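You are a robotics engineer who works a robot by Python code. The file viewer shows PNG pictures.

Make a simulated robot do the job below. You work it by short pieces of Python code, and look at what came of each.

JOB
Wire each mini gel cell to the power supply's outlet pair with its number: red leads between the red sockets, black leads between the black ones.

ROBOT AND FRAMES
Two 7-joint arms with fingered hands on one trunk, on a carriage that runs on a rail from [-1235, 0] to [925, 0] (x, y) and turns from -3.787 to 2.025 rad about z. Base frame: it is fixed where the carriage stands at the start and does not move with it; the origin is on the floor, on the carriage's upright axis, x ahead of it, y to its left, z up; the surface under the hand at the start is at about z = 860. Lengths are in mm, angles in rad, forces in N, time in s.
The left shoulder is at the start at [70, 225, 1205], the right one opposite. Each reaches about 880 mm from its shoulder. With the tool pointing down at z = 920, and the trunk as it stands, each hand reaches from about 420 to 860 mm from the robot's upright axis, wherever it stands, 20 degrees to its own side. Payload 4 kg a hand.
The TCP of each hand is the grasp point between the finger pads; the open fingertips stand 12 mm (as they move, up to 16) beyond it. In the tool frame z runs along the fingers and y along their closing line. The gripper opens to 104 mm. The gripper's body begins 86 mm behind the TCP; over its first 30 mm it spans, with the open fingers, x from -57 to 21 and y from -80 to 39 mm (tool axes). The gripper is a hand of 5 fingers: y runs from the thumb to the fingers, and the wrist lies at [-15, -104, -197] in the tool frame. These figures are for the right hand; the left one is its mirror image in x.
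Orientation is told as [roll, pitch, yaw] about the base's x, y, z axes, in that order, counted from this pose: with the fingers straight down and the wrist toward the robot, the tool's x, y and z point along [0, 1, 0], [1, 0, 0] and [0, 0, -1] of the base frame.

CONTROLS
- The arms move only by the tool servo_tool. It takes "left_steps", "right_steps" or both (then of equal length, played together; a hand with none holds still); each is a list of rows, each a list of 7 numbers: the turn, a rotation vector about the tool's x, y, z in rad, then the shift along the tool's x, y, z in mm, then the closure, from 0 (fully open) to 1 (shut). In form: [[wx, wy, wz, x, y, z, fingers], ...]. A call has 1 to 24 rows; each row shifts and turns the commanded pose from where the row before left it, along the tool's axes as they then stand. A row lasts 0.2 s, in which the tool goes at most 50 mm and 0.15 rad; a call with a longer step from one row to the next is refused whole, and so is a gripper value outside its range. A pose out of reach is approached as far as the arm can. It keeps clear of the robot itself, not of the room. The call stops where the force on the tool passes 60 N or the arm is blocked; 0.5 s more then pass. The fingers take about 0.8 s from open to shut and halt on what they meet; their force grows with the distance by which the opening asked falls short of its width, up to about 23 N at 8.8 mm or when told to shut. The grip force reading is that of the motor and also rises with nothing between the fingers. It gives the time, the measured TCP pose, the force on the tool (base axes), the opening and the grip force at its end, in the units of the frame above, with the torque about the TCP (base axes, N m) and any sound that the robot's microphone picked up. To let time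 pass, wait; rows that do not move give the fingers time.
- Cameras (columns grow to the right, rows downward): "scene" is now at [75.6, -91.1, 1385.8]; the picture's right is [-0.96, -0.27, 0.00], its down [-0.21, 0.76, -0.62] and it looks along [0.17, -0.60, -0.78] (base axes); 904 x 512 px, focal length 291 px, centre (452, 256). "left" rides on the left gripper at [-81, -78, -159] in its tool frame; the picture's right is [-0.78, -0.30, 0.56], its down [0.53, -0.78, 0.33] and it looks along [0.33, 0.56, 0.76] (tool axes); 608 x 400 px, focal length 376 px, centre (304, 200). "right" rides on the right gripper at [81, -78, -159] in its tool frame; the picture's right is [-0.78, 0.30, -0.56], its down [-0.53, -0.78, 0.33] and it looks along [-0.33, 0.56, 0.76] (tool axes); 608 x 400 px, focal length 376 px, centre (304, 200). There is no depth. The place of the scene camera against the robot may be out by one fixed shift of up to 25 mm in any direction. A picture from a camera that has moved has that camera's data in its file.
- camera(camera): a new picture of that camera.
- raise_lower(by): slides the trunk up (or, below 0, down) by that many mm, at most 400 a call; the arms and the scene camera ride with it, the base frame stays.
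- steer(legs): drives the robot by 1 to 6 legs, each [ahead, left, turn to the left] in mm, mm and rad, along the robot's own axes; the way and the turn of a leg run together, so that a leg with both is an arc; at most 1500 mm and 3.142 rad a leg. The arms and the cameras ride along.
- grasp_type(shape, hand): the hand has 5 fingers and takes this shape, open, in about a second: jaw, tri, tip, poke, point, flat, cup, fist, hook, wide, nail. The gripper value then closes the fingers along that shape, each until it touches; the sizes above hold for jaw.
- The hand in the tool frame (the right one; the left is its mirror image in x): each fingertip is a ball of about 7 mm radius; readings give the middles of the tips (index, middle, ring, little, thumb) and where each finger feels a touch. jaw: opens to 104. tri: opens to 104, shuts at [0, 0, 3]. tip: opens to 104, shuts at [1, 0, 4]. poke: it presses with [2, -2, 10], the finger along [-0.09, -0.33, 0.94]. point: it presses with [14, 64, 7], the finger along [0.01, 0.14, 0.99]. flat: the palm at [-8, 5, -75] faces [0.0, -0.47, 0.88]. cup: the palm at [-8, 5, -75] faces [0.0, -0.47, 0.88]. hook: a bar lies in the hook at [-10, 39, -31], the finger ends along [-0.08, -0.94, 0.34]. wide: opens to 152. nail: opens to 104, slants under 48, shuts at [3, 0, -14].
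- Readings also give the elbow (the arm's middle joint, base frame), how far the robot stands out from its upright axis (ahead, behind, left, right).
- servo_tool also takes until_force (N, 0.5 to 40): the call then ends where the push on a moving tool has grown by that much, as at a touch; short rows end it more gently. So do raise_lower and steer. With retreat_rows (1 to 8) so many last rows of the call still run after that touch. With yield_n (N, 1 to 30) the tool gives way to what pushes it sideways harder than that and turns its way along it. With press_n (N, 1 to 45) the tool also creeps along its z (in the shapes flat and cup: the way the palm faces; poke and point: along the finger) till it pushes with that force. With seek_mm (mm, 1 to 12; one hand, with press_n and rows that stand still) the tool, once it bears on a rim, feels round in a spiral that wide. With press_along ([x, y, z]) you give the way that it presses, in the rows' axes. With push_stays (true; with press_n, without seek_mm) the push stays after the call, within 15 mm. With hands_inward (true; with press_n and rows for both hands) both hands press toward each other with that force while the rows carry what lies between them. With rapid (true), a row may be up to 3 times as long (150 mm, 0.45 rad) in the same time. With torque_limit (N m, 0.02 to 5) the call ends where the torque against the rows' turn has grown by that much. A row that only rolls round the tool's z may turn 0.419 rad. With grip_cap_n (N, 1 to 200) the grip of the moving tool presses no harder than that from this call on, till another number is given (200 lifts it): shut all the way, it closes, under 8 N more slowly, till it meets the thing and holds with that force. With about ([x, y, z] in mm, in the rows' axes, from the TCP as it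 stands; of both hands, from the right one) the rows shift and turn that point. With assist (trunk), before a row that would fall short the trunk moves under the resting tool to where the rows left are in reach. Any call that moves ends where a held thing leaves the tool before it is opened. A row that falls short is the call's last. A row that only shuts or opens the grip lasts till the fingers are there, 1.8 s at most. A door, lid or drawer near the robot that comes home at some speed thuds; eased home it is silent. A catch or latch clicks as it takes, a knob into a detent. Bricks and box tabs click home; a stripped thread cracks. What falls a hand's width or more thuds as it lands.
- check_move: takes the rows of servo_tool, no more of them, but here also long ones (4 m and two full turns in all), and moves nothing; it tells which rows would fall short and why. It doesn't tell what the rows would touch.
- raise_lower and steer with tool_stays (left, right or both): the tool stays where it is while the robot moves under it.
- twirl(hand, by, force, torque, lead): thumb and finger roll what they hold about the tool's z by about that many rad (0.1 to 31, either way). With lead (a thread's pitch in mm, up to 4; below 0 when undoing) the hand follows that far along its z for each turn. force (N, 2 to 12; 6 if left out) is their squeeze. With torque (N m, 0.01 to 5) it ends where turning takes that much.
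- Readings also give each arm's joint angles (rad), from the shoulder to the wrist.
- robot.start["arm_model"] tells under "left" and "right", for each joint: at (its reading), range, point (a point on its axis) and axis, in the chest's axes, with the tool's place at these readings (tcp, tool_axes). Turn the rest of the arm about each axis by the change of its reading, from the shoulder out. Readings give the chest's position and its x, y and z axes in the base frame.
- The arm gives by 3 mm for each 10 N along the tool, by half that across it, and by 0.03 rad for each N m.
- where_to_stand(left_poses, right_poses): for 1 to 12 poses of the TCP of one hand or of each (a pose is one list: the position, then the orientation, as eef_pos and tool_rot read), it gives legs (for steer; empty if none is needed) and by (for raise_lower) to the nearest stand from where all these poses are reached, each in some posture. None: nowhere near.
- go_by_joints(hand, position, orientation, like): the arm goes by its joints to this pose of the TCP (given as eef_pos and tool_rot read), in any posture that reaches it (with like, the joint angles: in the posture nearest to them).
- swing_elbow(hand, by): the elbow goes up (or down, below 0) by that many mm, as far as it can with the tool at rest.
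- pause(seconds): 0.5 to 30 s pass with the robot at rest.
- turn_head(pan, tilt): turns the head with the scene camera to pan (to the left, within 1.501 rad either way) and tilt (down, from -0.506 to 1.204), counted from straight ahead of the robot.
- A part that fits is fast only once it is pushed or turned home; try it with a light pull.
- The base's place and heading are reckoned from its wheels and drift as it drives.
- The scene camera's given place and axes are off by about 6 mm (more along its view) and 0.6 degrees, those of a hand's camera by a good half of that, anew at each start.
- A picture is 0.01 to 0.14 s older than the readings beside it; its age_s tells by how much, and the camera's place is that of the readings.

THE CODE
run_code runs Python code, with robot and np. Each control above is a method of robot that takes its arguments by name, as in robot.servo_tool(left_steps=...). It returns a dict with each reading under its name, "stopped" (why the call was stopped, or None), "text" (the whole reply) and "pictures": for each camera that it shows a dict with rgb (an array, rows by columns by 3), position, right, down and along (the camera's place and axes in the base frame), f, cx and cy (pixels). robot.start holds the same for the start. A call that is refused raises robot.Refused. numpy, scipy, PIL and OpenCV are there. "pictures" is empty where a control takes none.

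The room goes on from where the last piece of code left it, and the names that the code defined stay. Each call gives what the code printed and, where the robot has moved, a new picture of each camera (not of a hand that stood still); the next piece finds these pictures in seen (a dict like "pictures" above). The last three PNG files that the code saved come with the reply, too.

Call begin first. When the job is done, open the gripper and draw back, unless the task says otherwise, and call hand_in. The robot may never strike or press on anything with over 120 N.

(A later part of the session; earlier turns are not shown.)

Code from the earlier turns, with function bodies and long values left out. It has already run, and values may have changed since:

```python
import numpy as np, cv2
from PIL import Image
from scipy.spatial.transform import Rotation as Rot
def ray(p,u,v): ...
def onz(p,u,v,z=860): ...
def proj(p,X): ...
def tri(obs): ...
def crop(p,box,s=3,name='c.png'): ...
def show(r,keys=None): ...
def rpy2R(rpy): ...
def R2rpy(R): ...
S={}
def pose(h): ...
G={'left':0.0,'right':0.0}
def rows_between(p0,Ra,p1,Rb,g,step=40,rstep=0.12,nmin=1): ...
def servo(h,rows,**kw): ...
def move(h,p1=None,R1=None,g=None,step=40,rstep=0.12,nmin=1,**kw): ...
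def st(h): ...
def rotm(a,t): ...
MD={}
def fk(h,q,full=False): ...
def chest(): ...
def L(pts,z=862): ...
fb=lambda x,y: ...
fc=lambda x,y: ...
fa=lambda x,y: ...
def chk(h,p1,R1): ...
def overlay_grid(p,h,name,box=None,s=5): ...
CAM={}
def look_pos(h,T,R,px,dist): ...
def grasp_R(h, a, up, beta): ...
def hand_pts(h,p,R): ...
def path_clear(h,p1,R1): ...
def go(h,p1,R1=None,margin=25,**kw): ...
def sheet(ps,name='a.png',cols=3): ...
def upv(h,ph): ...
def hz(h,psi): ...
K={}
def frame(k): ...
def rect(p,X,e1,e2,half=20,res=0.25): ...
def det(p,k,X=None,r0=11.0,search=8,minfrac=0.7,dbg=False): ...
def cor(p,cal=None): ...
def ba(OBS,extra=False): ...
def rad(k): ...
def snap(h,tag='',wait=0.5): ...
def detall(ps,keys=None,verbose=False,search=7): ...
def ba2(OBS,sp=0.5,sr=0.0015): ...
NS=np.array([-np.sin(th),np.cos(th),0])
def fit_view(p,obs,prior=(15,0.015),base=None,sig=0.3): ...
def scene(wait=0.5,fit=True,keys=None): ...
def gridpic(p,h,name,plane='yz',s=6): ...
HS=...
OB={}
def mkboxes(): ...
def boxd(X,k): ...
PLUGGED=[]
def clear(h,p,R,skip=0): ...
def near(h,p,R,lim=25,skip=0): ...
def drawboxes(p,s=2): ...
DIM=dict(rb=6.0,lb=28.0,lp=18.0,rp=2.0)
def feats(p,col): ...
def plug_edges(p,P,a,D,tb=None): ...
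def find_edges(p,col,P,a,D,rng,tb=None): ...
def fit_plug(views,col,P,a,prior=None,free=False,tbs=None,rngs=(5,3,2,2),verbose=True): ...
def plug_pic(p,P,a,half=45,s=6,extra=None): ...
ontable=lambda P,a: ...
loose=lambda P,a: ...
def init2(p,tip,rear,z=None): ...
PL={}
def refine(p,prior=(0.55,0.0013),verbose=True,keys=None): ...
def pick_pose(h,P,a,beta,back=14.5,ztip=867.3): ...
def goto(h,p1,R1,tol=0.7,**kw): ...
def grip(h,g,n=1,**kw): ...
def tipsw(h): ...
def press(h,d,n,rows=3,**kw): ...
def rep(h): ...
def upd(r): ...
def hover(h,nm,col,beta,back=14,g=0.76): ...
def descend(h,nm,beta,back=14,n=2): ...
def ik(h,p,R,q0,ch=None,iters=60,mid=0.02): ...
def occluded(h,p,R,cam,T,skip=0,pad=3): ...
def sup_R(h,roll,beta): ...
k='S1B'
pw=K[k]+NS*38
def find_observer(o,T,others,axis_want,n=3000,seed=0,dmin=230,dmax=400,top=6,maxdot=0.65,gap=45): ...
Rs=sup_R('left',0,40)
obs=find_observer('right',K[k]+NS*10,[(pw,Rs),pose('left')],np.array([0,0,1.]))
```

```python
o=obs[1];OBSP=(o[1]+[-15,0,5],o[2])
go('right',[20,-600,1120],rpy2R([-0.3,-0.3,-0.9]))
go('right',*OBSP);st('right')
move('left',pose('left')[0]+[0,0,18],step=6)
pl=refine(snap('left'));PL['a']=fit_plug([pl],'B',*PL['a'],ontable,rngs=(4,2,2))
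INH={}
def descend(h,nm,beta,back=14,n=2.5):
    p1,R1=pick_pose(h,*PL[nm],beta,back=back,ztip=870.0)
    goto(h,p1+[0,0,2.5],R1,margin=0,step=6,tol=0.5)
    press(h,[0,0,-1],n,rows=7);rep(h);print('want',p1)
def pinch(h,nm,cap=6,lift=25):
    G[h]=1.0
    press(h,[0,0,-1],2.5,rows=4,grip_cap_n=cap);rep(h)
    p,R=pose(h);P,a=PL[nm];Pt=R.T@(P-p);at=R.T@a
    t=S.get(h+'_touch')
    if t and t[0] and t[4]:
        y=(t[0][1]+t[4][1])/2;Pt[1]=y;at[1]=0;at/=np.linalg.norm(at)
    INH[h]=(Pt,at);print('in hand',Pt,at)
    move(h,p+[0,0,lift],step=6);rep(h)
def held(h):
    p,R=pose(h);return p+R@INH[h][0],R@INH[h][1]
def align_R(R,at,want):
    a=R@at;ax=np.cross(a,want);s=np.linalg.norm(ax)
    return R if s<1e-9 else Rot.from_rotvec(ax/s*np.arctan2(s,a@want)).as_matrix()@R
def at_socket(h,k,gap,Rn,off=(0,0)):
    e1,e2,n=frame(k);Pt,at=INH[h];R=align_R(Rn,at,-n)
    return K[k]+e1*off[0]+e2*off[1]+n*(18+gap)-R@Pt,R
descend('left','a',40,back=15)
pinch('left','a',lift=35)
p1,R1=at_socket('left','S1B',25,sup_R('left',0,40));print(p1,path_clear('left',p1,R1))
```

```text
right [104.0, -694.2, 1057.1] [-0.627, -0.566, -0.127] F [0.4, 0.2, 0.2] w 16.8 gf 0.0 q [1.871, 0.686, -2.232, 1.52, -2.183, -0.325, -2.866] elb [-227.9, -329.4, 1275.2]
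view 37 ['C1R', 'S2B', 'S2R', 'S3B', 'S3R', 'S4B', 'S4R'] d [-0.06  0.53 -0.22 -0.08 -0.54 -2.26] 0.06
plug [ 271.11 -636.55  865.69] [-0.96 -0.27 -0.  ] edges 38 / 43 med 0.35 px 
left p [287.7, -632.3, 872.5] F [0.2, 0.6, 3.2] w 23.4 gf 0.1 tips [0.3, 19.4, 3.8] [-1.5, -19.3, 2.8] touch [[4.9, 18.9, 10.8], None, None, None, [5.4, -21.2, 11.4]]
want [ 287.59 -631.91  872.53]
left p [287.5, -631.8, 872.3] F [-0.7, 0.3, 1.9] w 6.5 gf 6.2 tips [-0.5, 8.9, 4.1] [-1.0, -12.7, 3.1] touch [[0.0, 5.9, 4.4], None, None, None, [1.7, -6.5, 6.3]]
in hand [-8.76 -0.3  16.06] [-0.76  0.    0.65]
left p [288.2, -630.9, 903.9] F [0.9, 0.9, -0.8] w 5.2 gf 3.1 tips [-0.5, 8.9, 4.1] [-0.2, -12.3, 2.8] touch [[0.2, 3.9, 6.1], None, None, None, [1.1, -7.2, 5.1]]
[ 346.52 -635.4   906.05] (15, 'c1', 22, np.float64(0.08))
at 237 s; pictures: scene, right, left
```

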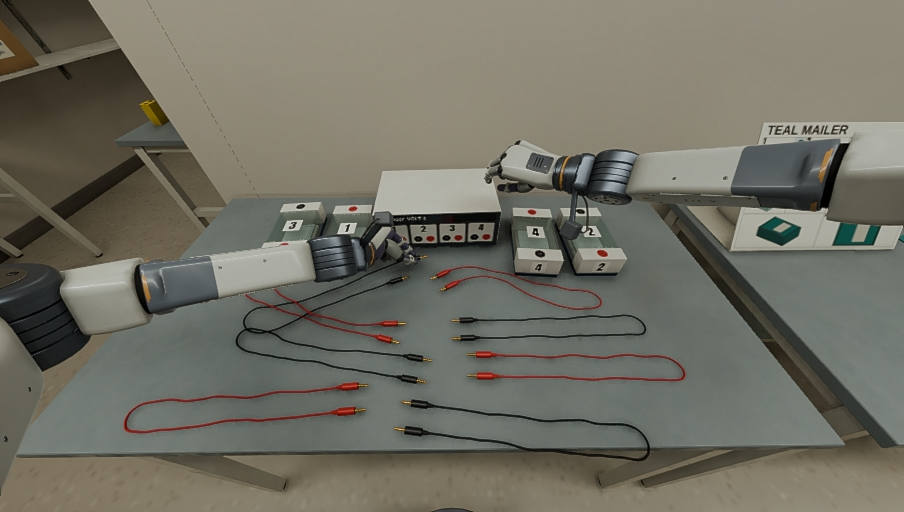

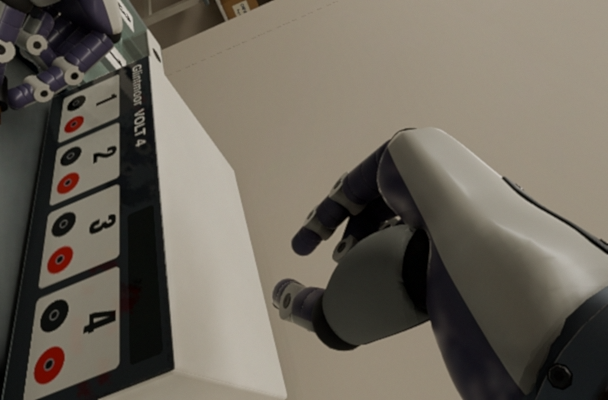

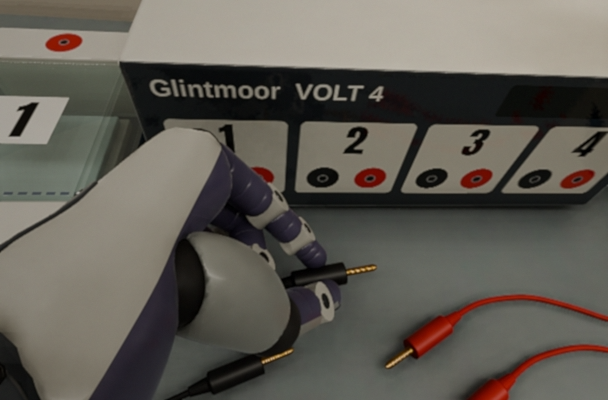

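```python
TBH=np.array([1.5,3,4.5,6])
def measure(h,k,col,two=True,wait=0.5,name='a.png'):
    o='left' if h=='right' else 'right'
    vs=[refine(snap(h,wait=wait))]
    if two:vs.append(refine(snap(o,wait=0)))
    p,R=pose(h);P0,a0=held(h)
    def prior(P,a):
        d=R.T@(P-P0);da=R.T@(a-a0)
        return np.r_[d/[2.5,1.2,2.5],da/[0.2,0.08,0.2]]
    P,a=fit_plug(vs,col,P0,a0,prior,tbs=[TBH]*len(vs),rngs=(5,3,2,2))
    INH[h]=(R.T@(P-p),R.T@a)
    e1,e2,n=frame(k);tip=P+a*18-K[k]
    print('in hand',*INH[h],'| tip off',np.array([tip@e1,tip@e2]),'gap',round(tip@n,1),'tilt deg',np.degrees([a@e1,a@e2]))
    sheet([plug_pic(v,P,a,half=hf,s=s,extra=[K[k]]) for v,hf,s in zip(vs,(60,40),(6,9))],name,cols=2)
    return P,a
go('left',p1,R1,margin=8,step=15,rstep=0.08);rep('left')
p1,R1=at_socket('left','S1B',10,sup_R('left',0,40))
go('left',p1,R1,margin=5,step=8);rep('left')
measure('left','S1B','B')
```

```text
left p [344.7, -636.1, 908.7] F [-0.1, -0.1, 0.1] w 4.5 gf 2.7 tips [-0.5, 8.9, 4.1] [-1.5, -12.3, 3.0] touch [[0.6, 4.0, 5.5], None, None, None, [0.7, -7.5, 6.5]]
left p [346.5, -648.7, 904.9] F [-0.2, 0.0, 0.2] w 4.5 gf 3.1 tips [-0.5, 8.9, 4.1] [-1.5, -12.3, 3.0] touch [[0.0, 4.0, 6.4], None, None, None, [1.0, -6.6, 6.1]]
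view 38 ['C1B', 'C1R', 'S1B', 'S1R'] d [-0.37  0.11  1.2   0.42 -0.13 -0.63] 0.07
view 39 ['C3B', 'S1B', 'S1R', 'S2B', 'S2R', 'S3B', 'S3R', 'S4B', 'S4R'] d [ 0.37 -0.82  1.06 -0.83 -0.04 -1.92] 0.08
plug [ 346.63 -667.14  897.82] [-0.04 -1.    0.04] edges 52 / 58 med 0.2 px 
in hand [-9.41 -0.46 17.45] [-0.79 -0.08  0.61] | tip off [-2.17 -0.95] gap 10.4 tilt deg [-4.42  2.32]
at 242 s; pictures: scene, left, a.png
```

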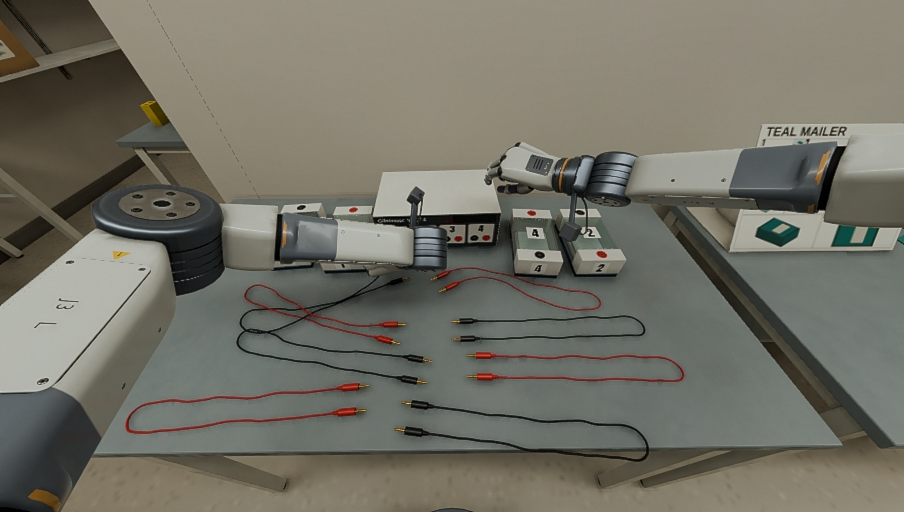

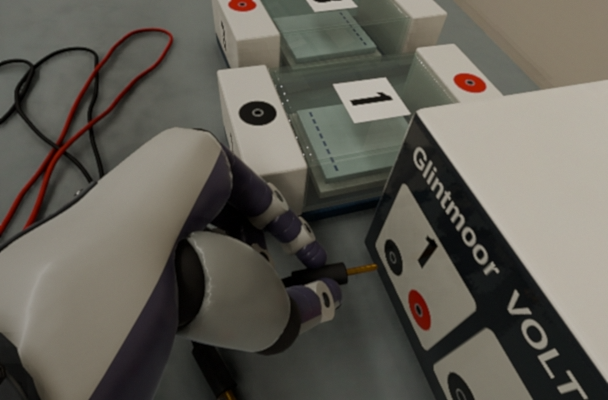

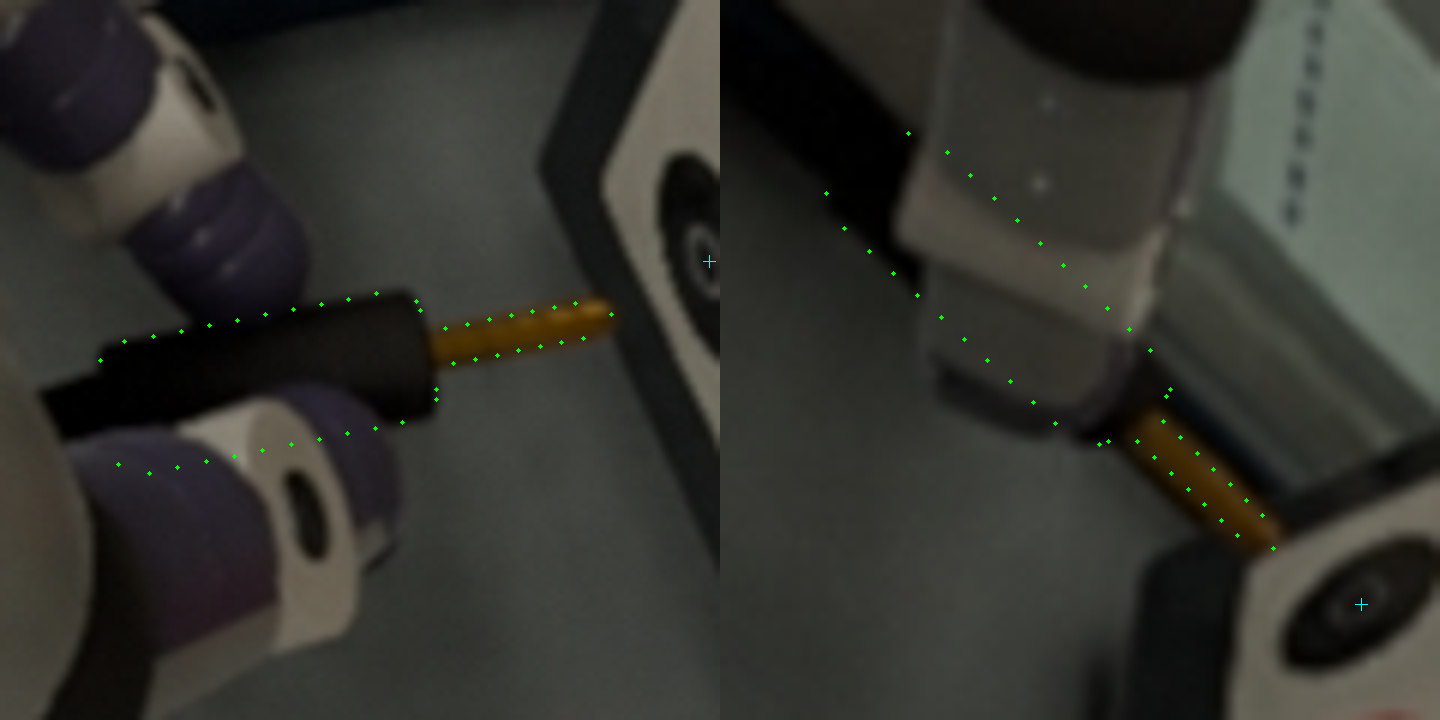

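```python
_fe=find_edges
def find_edges(p,col,P,a,D,rng,tb=None):
    T,d,W=_fe(p,col,P,a,D,rng,tb)
    if 'occ' in p:
        X=plug_edges(p,P,a,D,tb)[1];C,r=p['occ'];o=p['position']
        for i in range(len(X)):
            dd=X[i]-o;L=np.linalg.norm(dd);dd/=L;t=(C-o)@dd
            dist=np.linalg.norm(C-o-t[:,None]*dd,axis=1)
            if ((dist<r+0.8)&(t<L+3)&(t>30)).any():W[i]=0
    return T,d,W
def occ_model(h):
    p,R=pose(h);X=HS[:23].copy()
    if h=='left':X[:,0]*=-1
    ft=np.array(S[h+'_fingertips']);di=ft[0,1]-14;dt=ft[4,1]+14
    X[0,:3]=ft[0];X[1,:3]=ft[4];X[1,3]=8;X[2,1]+=di*.8;X[3,1]+=di*.6;X[7,1]+=dt*.8;X[8,1]+=dt*.6
    X=np.vstack([X,(X[1]+X[7])/2,(X[7]+X[8])/2])
    return p+X[:,:3]@R.T,X[:,3]
def measure(h,k,col,two=True,wait=0.5,name='a.png',shift=None):
    o='left' if h=='right' else 'right'
    vs=[refine(snap(h,wait=wait),verbose=False)]
    if two:vs.append(refine(snap(o,wait=0),verbose=False))
    for v in vs:v['occ']=occ_model(h)
    p,R=pose(h);P0,a0=held(h)
    def prior(P,a):
        d=R.T@(P-P0);da=R.T@(a-a0)
        return np.r_[d/[2.5,1.2,2.5],da/[0.2,0.08,0.2]]
    P,a=fit_plug(vs,col,P0,a0,prior,tbs=[np.r_[1.5,3,np.arange(4.5,26,2.5)]]*len(vs),rngs=(5,3,2,2))
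    INH[h]=(R.T@(P-p),R.T@a)
    e1,e2,n=frame(k);tip=P+a*18-K[k]
    print('in hand',*INH[h],'| tip off',np.array([tip@e1,tip@e2]),'gap',round(tip@n,1),'tilt deg',np.degrees([a@e1,a@e2]))
    sheet([plug_pic(v,P+a*12,a,half=hf,s=s,extra=[K[k]],P_=P) for v,hf,s in zip(vs,(60,40),(6,9))],name,cols=2)
    return P,a
def plug_pic(p,P,a,half=45,s=6,extra=None,P_=None):
    c=proj(p,P-a*5);box=(int(c[0]-half),int(c[1]-half),int(c[0]+half),int(c[1]+half))
    im=np.array(Image.fromarray(p['rgb']).crop(box).resize((2*half*s,2*half*s),Image.BICUBIC))
    im=(255*(im/255.)**0.7).astype(np.uint8)
    for u in (proj(p,plug_edges(p,P if P_ is None else P_,a,DIM)[1])-box[:2])*s: cv2.circle(im,(int(u[0]),int(u[1])),2,(0,255,0),-1)
    for X in (extra or []):
        u=(proj(p,X)-box[:2])*s;cv2.drawMarker(im,(int(u[0]),int(u[1])),(0,255,255),cv2.MARKER_CROSS,12,1)
    return im
def approach(h,k,gap,step=4):
    p1,R1=at_socket(h,k,gap,pose(h)[1]);return move(h,p1,R1,step=step,rstep=0.04,nmin=2)
measure('left','S1B','B',wait=0)
approach('left','S1B',3);rep('left')
measure('left','S1B','B')
```

```text
plug [ 346.54 -667.04  898.03] [-0.04 -1.    0.03] edges 52 / 90 med 0.17 px 
in hand [-9.47 -0.55 17.22] [-0.78 -0.08  0.62] | tip off [-2.22 -0.88] gap 10.5 tilt deg [-4.29  1.86]
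left p [347.8, -657.8, 908.7] F [-1.0, -0.4, -0.3] w 4.5 gf 2.7 tips [-0.5, 8.9, 4.1] [-1.5, -12.3, 3.0] touch [[0.3, 3.8, 6.4], None, None, None, [0.5, -6.6, 6.1]]
plug [ 347.51 -675.03  900.41] [ 0.03 -1.    0.01] edges 45 / 90 med 0.13 px 
in hand [-8.06 -2.07 17.22] [-0.78 -0.08  0.61] | tip off [-0.42  1.02] gap 2.4 tilt deg [-0.7   0.35]
at 243 s; pictures: scene, left, a.png
```

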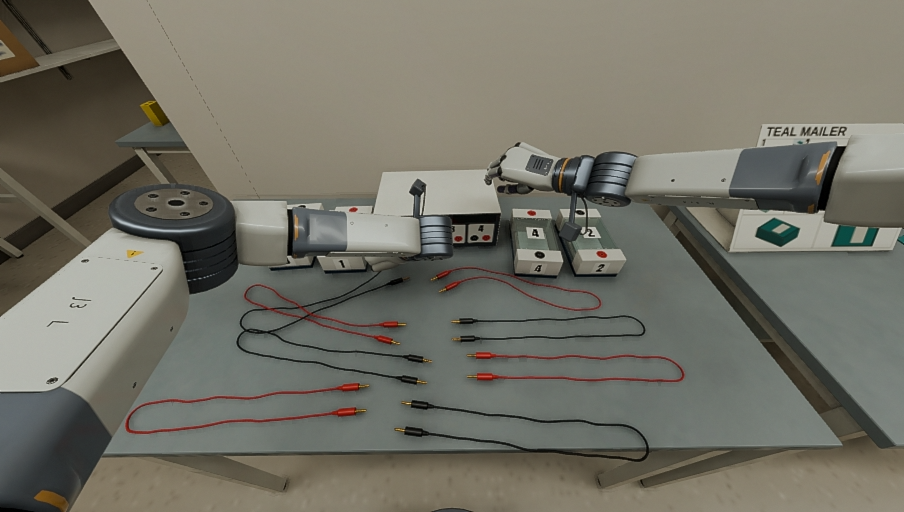

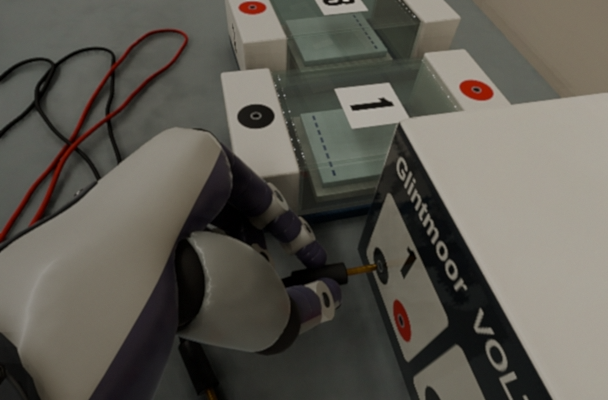

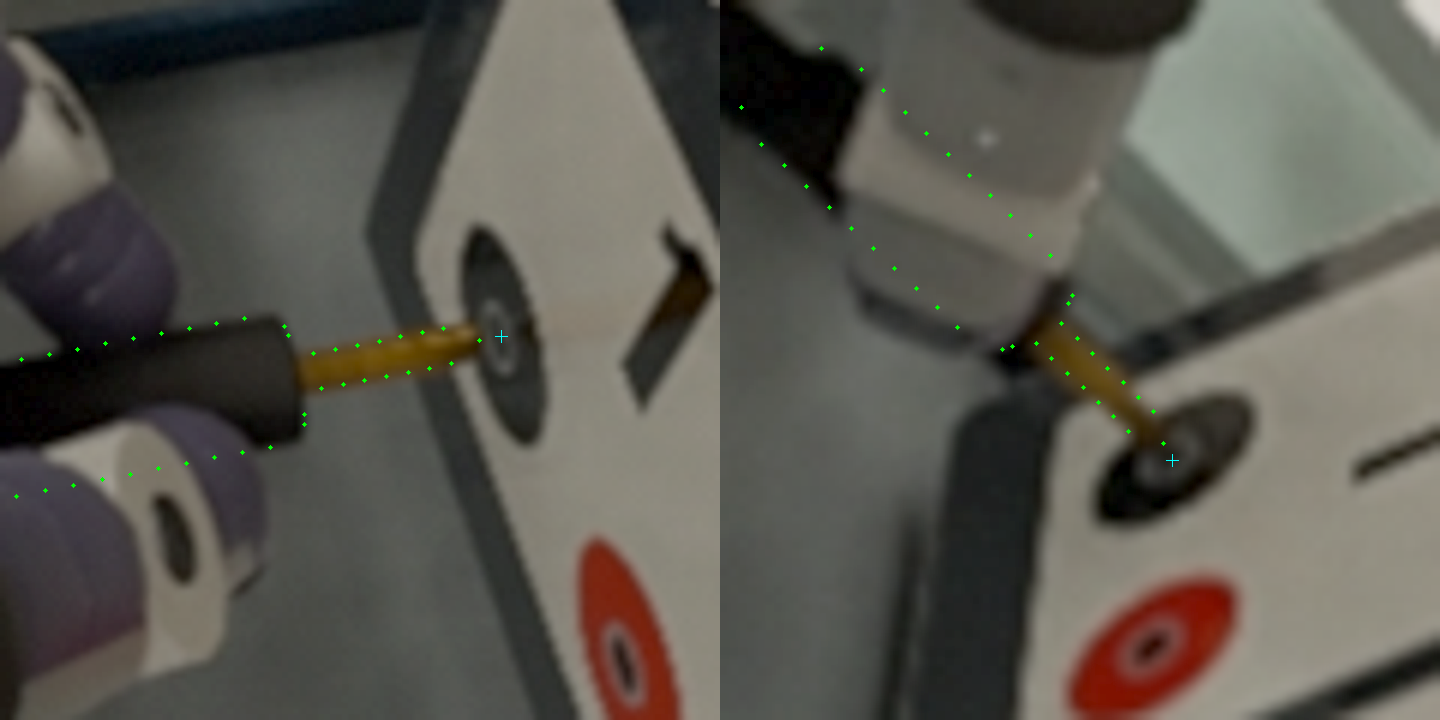

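```python
def rel(h,d,step=1,**kw):
    R=pose(h)[1];d=np.array(d,float);n=int(max(1,np.ceil(np.linalg.norm(d)/step)))
    return servo(h,[[0.,0.,0.]+[float(x) for x in R.T@d/n]+[G[h]]]*n,**kw)
def depth(h,k):
    P,a=held(h);e1,e2,n=frame(k);tip=P+a*18-K[k]
    print('  by pose: tip off',np.array([tip@e1,tip@e2]),'depth',round(-tip@n,1),'Fn',round(np.array(S[h+'_wrist_force'])@n,1))
approach('left','S1B',2);depth('left','S1B')
r=rel('left',-NS*8,step=0.8,until_force=2.5);rep('left');depth('left','S1B')
measure('left','S1B','B');rep('left')
```

```text
by pose: tip off [0.46 0.4 ] depth -2.1 Fn 0.4
left p [347.7, -666.3, 906.6] F [-0.1, 0.6, 0.0] w 5.5 gf 2.7 tips [-0.5, 8.9, 4.1] [-0.2, -10.1, 2.9] touch [[1.1, 3.9, 6.1], None, None, None, [1.4, -6.2, 5.4]]
  by pose: tip off [-0.34 -1.6 ] depth 5.9 Fn 0.6
plug [ 347.62 -682.72  898.87] [ 0.06 -1.    0.06] edges 34 / 90 med 0.09 px 
in hand [-7.93 -2.13 15.83] [-0.82 -0.06  0.56] | tip off [0.08 0.48] gap -5.2 tilt deg [1.44 3.52]
left p [347.8, -666.6, 906.5] F [-0.4, 0.6, -0.1] w 7.6 gf 3.2 tips [-0.5, 8.9, 4.1] [-2.5, -11.2, 2.4] touch [[-0.4, 4.3, 6.0], None, None, None, [0.2, -6.1, 6.2]]
at 247 s; pictures: scene, left, a.png
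```

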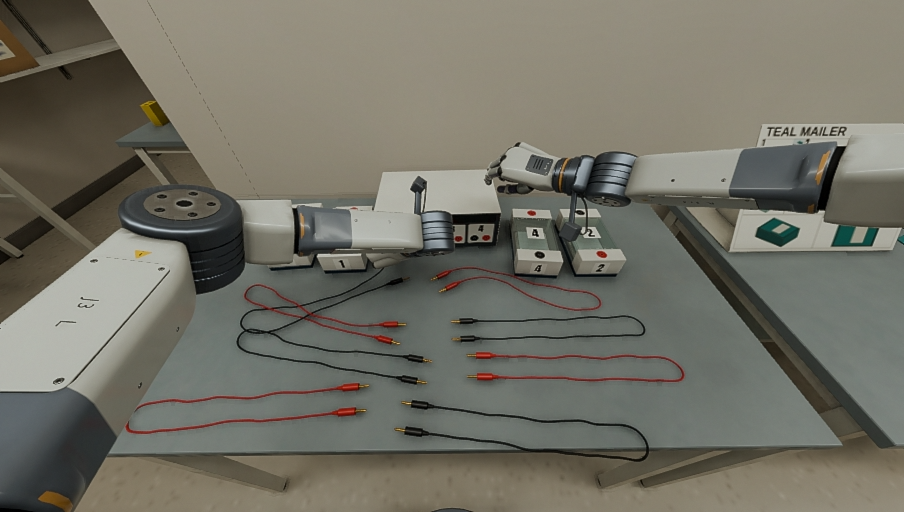

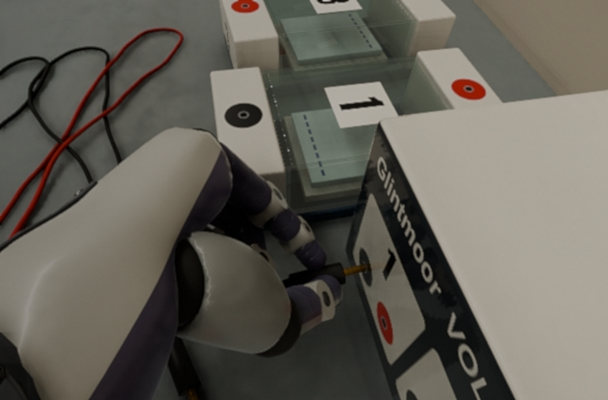

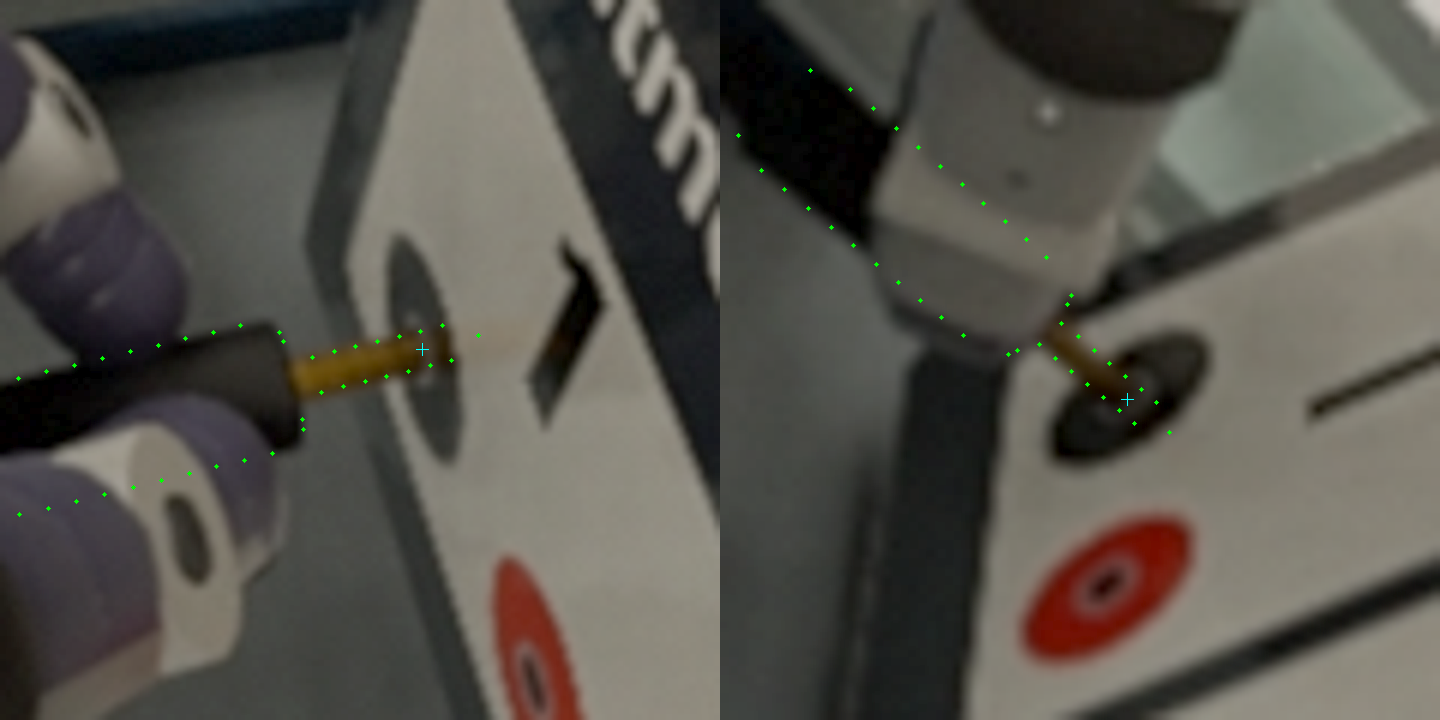

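```python
approach('left','S1B',-6.5);rep('left');depth('left','S1B')
grip('left',1.0,2,grip_cap_n=10);rep('left')
for i in range(5):
    r=rel('left',-NS*2,step=0.7,until_force=6);rep('left');depth('left','S1B')
    if r['stopped']:break
measure('left','S1B','B');rep('left')
```

```text
left p [348.1, -668.0, 909.6] F [0.4, 0.1, 0.5] w 6.8 gf 3.5 tips [-0.6, 7.4, 3.8] [-2.0, -9.8, 1.9] touch [[0.8, 3.2, 6.9], None, None, None, [0.6, -5.3, 7.4]]
  by pose: tip off [-0.44  1.67] depth 6.2 Fn 0.1
left p [347.9, -668.1, 909.2] F [-0.1, 0.2, 1.4] w 5.7 gf 5.0 tips [-2.0, 4.9, 4.0] [-1.7, -7.2, 2.0] touch [[0.5, 0.8, 5.5], None, None, None, [0.4, -3.2, 4.6]]
left p [346.9, -670.4, 908.1] F [0.6, 1.8, 1.2] w 5.7 gf 5.0 tips [-2.0, 4.9, 4.0] [-0.9, -6.8, 1.0] touch [[-1.1, 1.8, 5.3], None, None, None, [-0.1, -3.9, 5.2]]
  by pose: tip off [-1.73  0.17] depth 8.5 Fn 1.8
left p [348.1, -671.1, 908.7] F [-0.6, 1.4, 1.1] w 5.4 gf 0.0 tips [-2.1, 6.3, 2.9] [-1.4, -6.8, 1.8] touch [None, None, None, None, [1.2, -3.5, 6.9]]
  by pose: tip off [-0.56  0.77] depth 9.3 Fn 1.4
STOP stopped in row 2 (left hand): the held thing left the tool; the commanded pose is now the measured one
left p [347.9, -671.8, 908.3] F [-1.1, -0.2, 1.3] w 1.1 gf 5.8 tips [-1.9, 5.1, 2.5] [-0.2, -5.0, 2.4] touch None
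  by pose: tip off [-0.79  0.37] depth 10.0 Fn -0.2
plug [ 348.54 -684.23  898.08] [ 0.05 -0.99  0.1 ] edges 35 / 90 med 0.21 px 
in hand [-4.44 -0.76 15.61] [-0.87 -0.05  0.49] | tip off [0.69 0.31] gap -6.7 tilt deg [0.61 5.48]
left p [348.0, -671.7, 908.4] F [-0.9, 0.6, 1.0] w 2.1 gf 4.9 tips [-1.9, 5.1, 2.5] [0.5, -5.8, 2.9] touch None
at 252 s; pictures: scene, left, a.png
```

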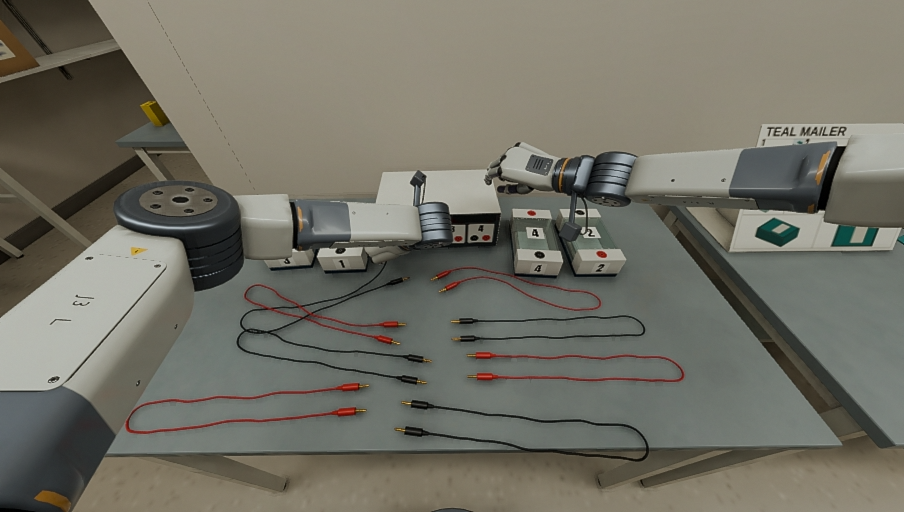

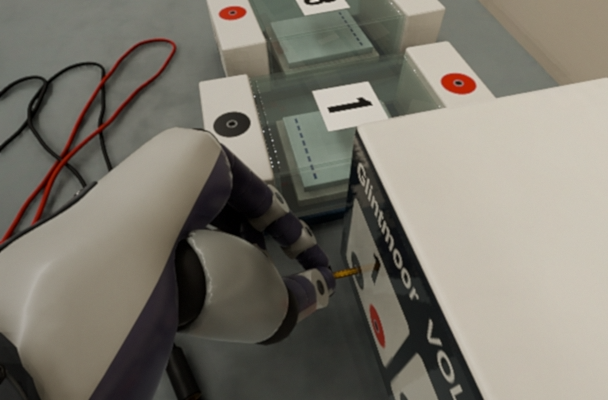

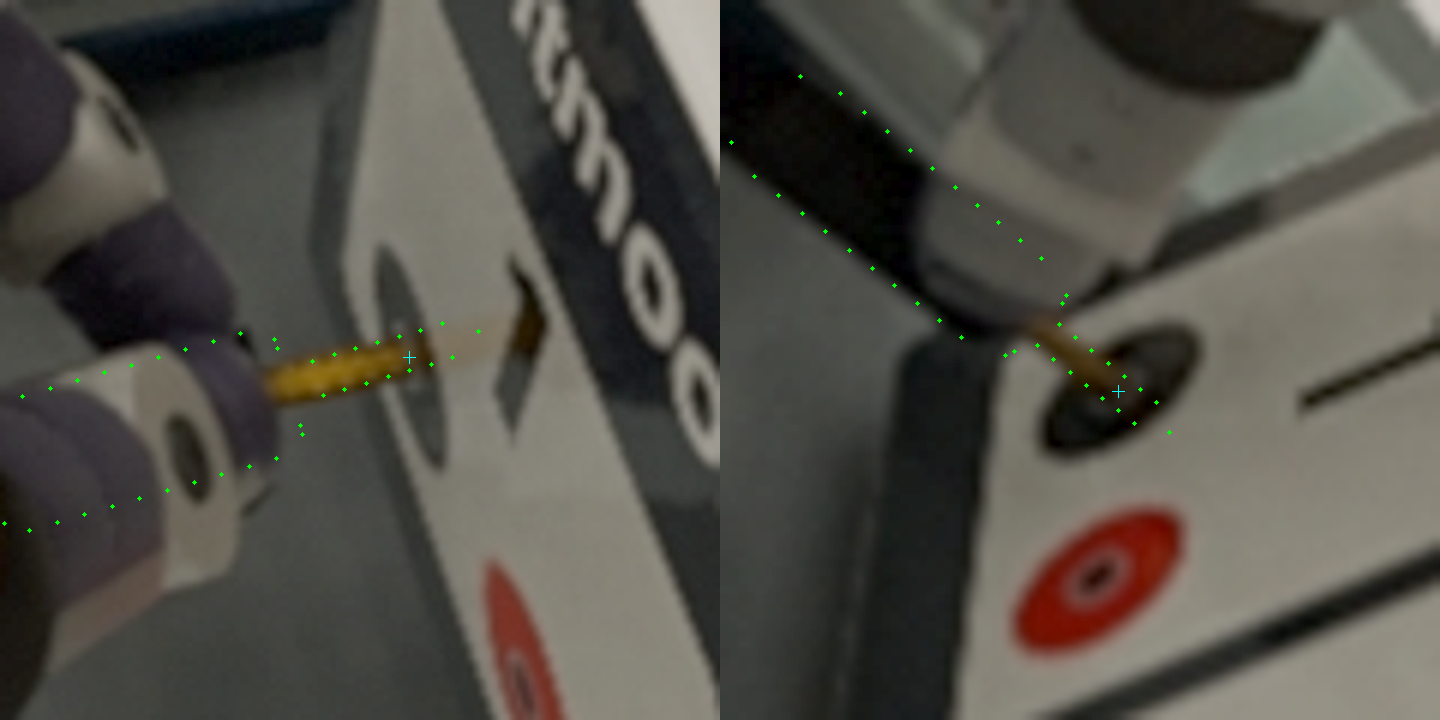

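```python
grip('left',0.78);rep('left')
def look_plug(h,k,col,P0,a0,two=True,name='a.png',sp=4,sa=0.25):
    o='left' if h=='right' else 'right'
    vs=[refine(snap(h),verbose=False)]
    if two:vs.append(refine(snap(o,wait=0),verbose=False))
    for v in vs:v['occ']=occ_model(h)
    e1,e2,n=frame(k)
    def prior(P,a):
        X=P+a*((K[k]-P)@n/(a@n))-K[k]
        return np.r_[X@e1/0.4,X@e2/0.4,(P-P0)/sp,(a-a0)/sa]
    P,a=np.array(P0),np.array(a0)
    P,a=fit_plug(vs,col,P,a,prior,tbs=[np.r_[1.5,3,np.arange(4.5,26,2.5)]]*len(vs),rngs=(7,4,2,2))
    print('shoulder gap',round((P-K[k])@n,1),'tilt deg',np.degrees(np.arcsin([a@e1,a@e2])))
    sheet([plug_pic(v,P,a,half=hf,s=s,extra=[K[k]]) for v,hf,s in zip(vs,(60,40),(6,9))],name,cols=2)
    return P,a
a0=-NS+np.array([0,0,0.15]);a0/=np.linalg.norm(a0)
P,a=look_plug('left','S1B','B',K['S1B']-a0*14,a0)
```

```text
left p [348.8, -671.5, 908.2] F [0.1, 0.2, -0.3] w 22.1 gf 0.0 tips [-1.2, 17.0, 4.0] [0.5, -18.6, 2.7] touch None
plug [ 348.59 -682.19  898.53] [ 0.   -1.    0.09] edges 47 / 90 med 0.13 px 
shoulder gap 13.2 tilt deg [-1.93  4.9 ]
at 254 s; pictures: scene, left, a.png
```

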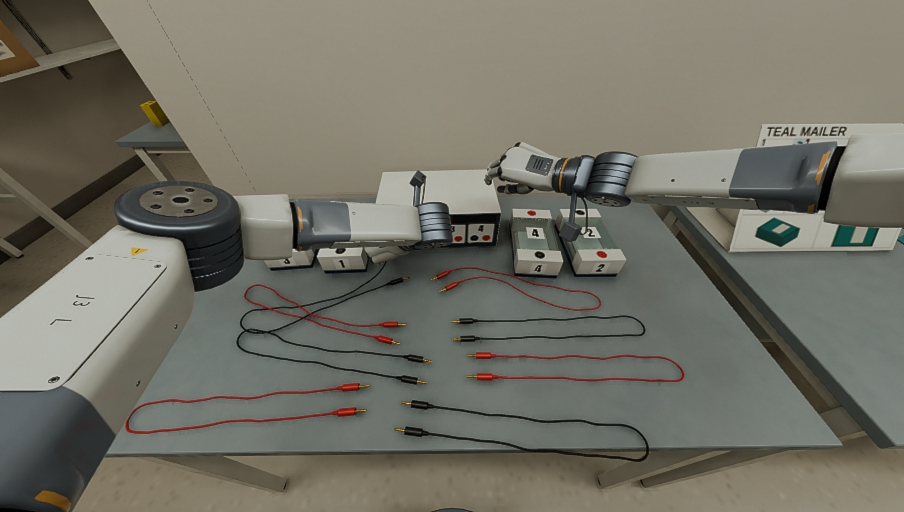

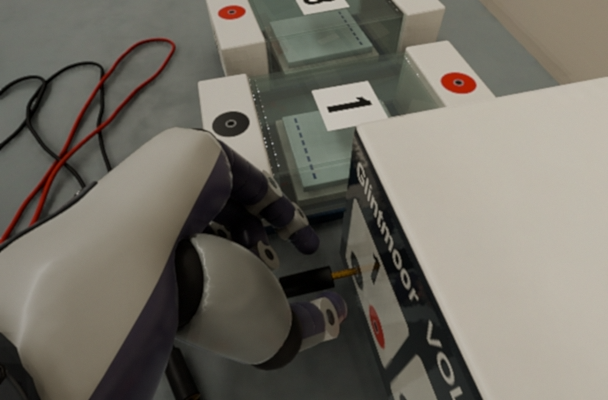

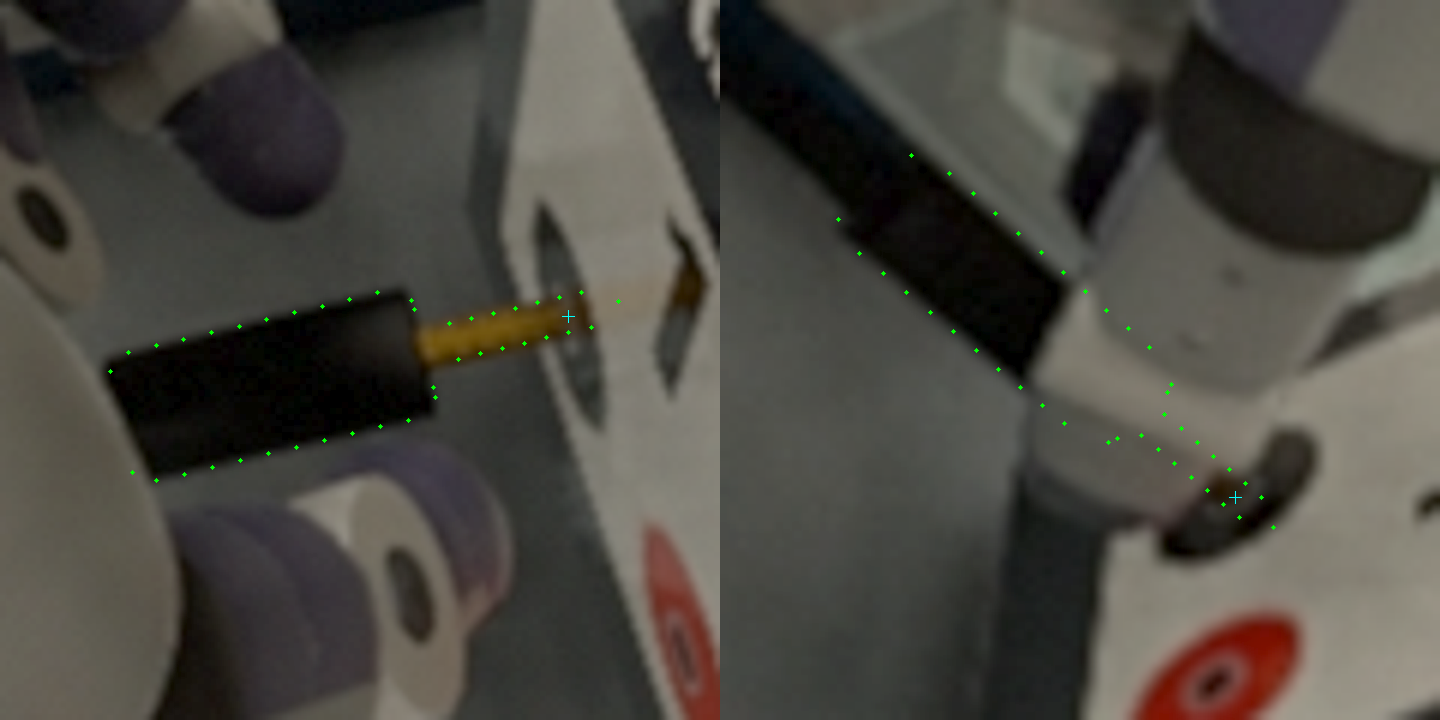

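```python
TC=np.array([0,-0.7,3.3])
def regrip(h,k,P,a,back=16,cap=200):
    p,R=pose(h);c=P-a*back
    move(h,c-R@TC,R,step=3,nmin=2);upd(robot.pause(seconds=0.5))
    e=c-R@TC-pose(h)[0]
    if np.linalg.norm(e)>1.0:rel(h,e);upd(robot.pause(seconds=0.5))
    print('centre err',c-R@TC-pose(h)[0])
    grip(h,1.0,2,grip_cap_n=7);rep(h)
    grip(h,1.0,2,grip_cap_n=cap);rep(h)
    p,R=pose(h);INH[h]=(R.T@(P-p),R.T@a)
regrip('left','S1B',P,a)
rel('left',[0,0,1.5]);rep('left')
for i in range(8):
    r=rel('left',-NS*2.4,step=0.8,until_force=8);rep('left');depth('left','S1B')
    if r['stopped'] or np.array(S['left_wrist_force'])@NS>13:break
P,a=look_plug('left','S1B','B',*held('left'))
```

```text
centre err [ 0.53 -0.72  0.28]
left p [348.5, -663.7, 899.6] F [0.0, -0.9, 0.3] w 5.2 gf 6.7 tips [-0.7, 9.6, 4.5] [-0.2, -12.4, 3.0] touch [[-1.7, 4.9, 3.8], None, None, None, [0.1, -7.7, 3.7]]
left p [348.6, -663.8, 899.6] F [0.3, 0.1, 0.7] w 4.1 gf 23.1 tips [-0.7, 9.6, 4.5] [-0.2, -11.6, 3.2] touch [[-1.4, 4.5, 3.4], None, None, None, [0.2, -6.2, 3.3]]
left p [348.2, -663.2, 900.1] F [0.9, 1.6, 0.3] w 4.1 gf 22.6 tips [-0.7, 9.6, 4.5] [-0.2, -11.6, 3.2] touch [[-1.6, 4.6, 3.9], None, None, None, [-0.1, -5.7, 3.1]]
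left p [348.3, -665.1, 899.3] F [0.3, 3.7, 0.1] w 4.1 gf 23.2 tips [-0.7, 9.6, 4.5] [-0.2, -11.6, 3.2] touch [[-0.8, 4.7, 3.8], None, None, None, [0.9, -5.4, 3.0]]
  by pose: tip off [-0.37  0.1 ] depth 6.0 Fn 3.7
left p [349.1, -668.0, 900.5] F [-0.2, 3.5, 0.2] w 4.0 gf 22.7 tips [-0.7, 9.6, 4.5] [-0.2, -11.6, 3.2] touch [[-1.6, 4.4, 4.8], None, None, None, [-1.2, -6.7, 3.2]]
  by pose: tip off [0.32 1.3 ] depth 8.9 Fn 3.5
left p [348.2, -670.6, 899.8] F [0.5, 5.6, -0.2] w 4.0 gf 23.1 tips [-0.7, 9.6, 4.5] [-0.2, -11.6, 3.2] touch [[-0.7, 5.2, 5.0], None, None, None, [-1.4, -6.1, 3.3]]
  by pose: tip off [-0.67  0.66] depth 11.5 Fn 5.6
left p [348.2, -671.6, 900.8] F [0.5, 7.9, -0.5] w 4.0 gf 23.0 tips [-0.7, 9.6, 4.5] [-0.2, -11.6, 3.2] touch [[-0.7, 4.5, 3.6], None, None, None, [-0.2, -6.1, 2.8]]
  by pose: tip off [-0.75  1.59] depth 12.5 Fn 7.9
left p [349.5, -673.1, 901.7] F [-0.3, 9.0, -0.1] w 4.0 gf 23.1 tips [-0.7, 9.6, 4.5] [-0.2, -11.6, 3.2] touch [[-0.9, 4.8, 3.9], None, None, None, [0.2, -6.5, 2.9]]
  by pose: tip off [0.5  2.38] depth 14.0 Fn 9.0
left p [348.1, -674.3, 901.1] F [-0.5, 12.8, 0.4] w 4.0 gf 22.7 tips [-0.7, 9.6, 4.5] [-0.2, -11.6, 3.2] touch [[-1.6, 5.6, 4.1], None, None, None, [0.7, -6.6, 3.6]]
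  by pose: tip off [-0.91  1.78] depth 15.2 Fn 12.8
SOUND heard: snap
left p [348.5, -679.0, 902.1] F [1.0, 9.2, -0.3] w 4.0 gf 22.9 tips [-0.7, 9.6, 4.5] [-0.2, -11.6, 3.2] touch [[-0.5, 4.8, 4.6], None, None, None, [0.4, -6.5, 2.4]]
  by pose: tip off [-0.69  2.78] depth 19.9 Fn 9.2
left p [348.6, -679.5, 902.2] F [-1.7, 13.6, 0.6] w 4.0 gf 22.6 tips [-0.7, 9.6, 4.5] [-0.2, -11.6, 3.2] touch [[-1.4, 5.5, 4.7], None, None, None, [0.0, -6.0, 3.1]]
  by pose: tip off [-0.64  2.88] depth 20.4 Fn 13.7
plug [ 347.44 -696.61  902.46] [-0.06 -0.98  0.17] edges 20 / 90 med 0.22 px 
shoulder gap -1.1 tilt deg [-5.54  9.67]
at 268 s; pictures: scene, left, a.png
```

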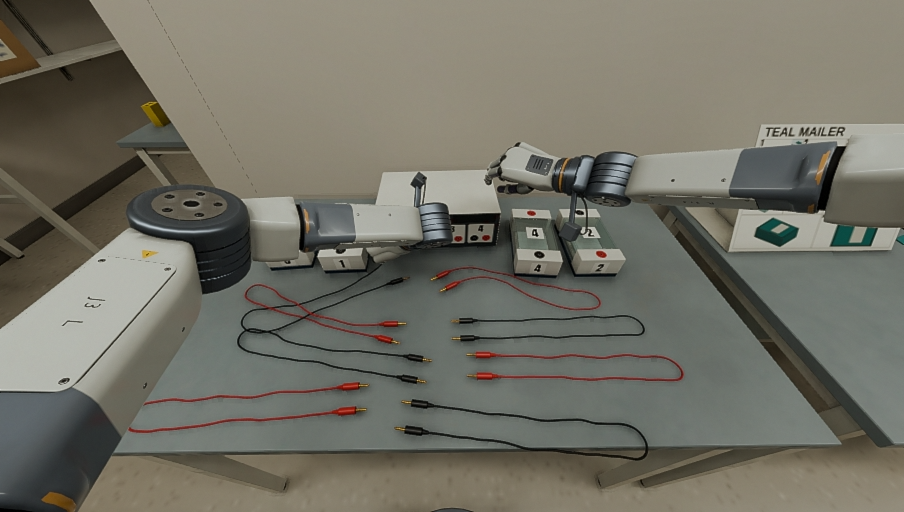

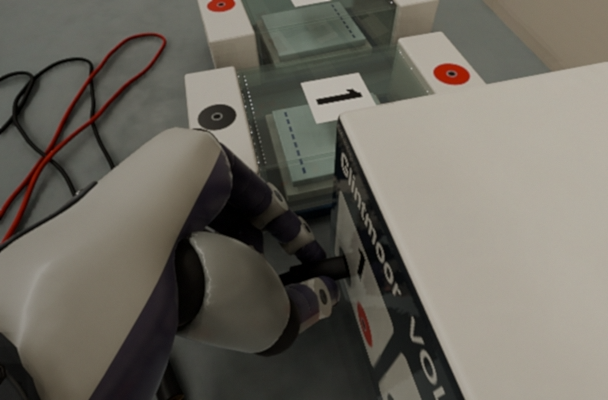

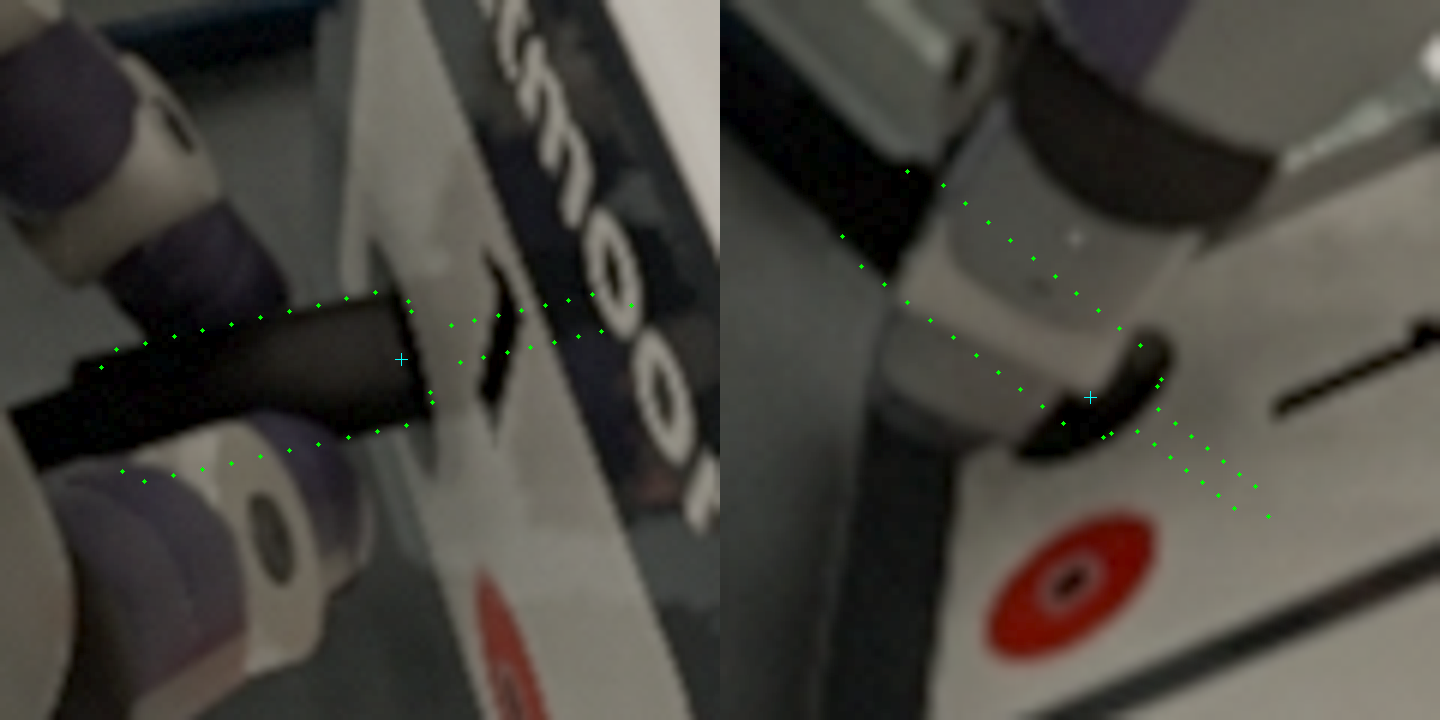

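```python
def Fn(h,k):
    return np.array(S.get(h+'_mean force',S[h+'_wrist_force']))@frame(k)[2]
def unload(h,k,target=-1.5):
    n=frame(k)[2]
    for i in range(8):
        upd(robot.pause(seconds=0.5));f=Fn(h,k);print('   F',round(f,1),'s',round((pose(h)[0]-K[k])@n,1))
        if f<target+0.7:break
        rel(h,n*min(2.5,max(0.5,(f-target)*0.22)),step=1)
unload('left','S1B')
grip('left',0.8);rep('left')
rel('left',NS*15+np.array([0,0,25]),step=6)
PLUGGED.append('S1B')
P,a=look_plug('left','S1B','B',K['S1B'],-NS)
pl=refine(snap('right',wait=0))
```

```text
F 13.5 s 16.0
   F 10.1 s 16.5
   F 7.4 s 16.9
   F 3.7 s 18.8
   F 1.2 s 19.3
   F 1.4 s 19.3
   F -1.2 s 19.5
left p [349.1, -674.9, 900.9] F [-0.1, -0.5, 0.2] w 20.6 gf 0.1 tips [-0.1, 17.5, 4.3] [0.1, -19.2, 3.4] touch None
plug [ 348.53 -696.81  900.02] [ 0.02 -1.    0.03] edges 38 / 90 med 0.18 px 
shoulder gap -1.4 tilt deg [-1.18  1.85]
view 54 ['C3B', 'S1R', 'S2B', 'S2R', 'S3B', 'S3R', 'S4B', 'S4R'] d [ 0.25 -1.34  0.64 -0.61 -0.56 -1.38] 0.08
at 278 s; pictures: scene, left, a.png
```

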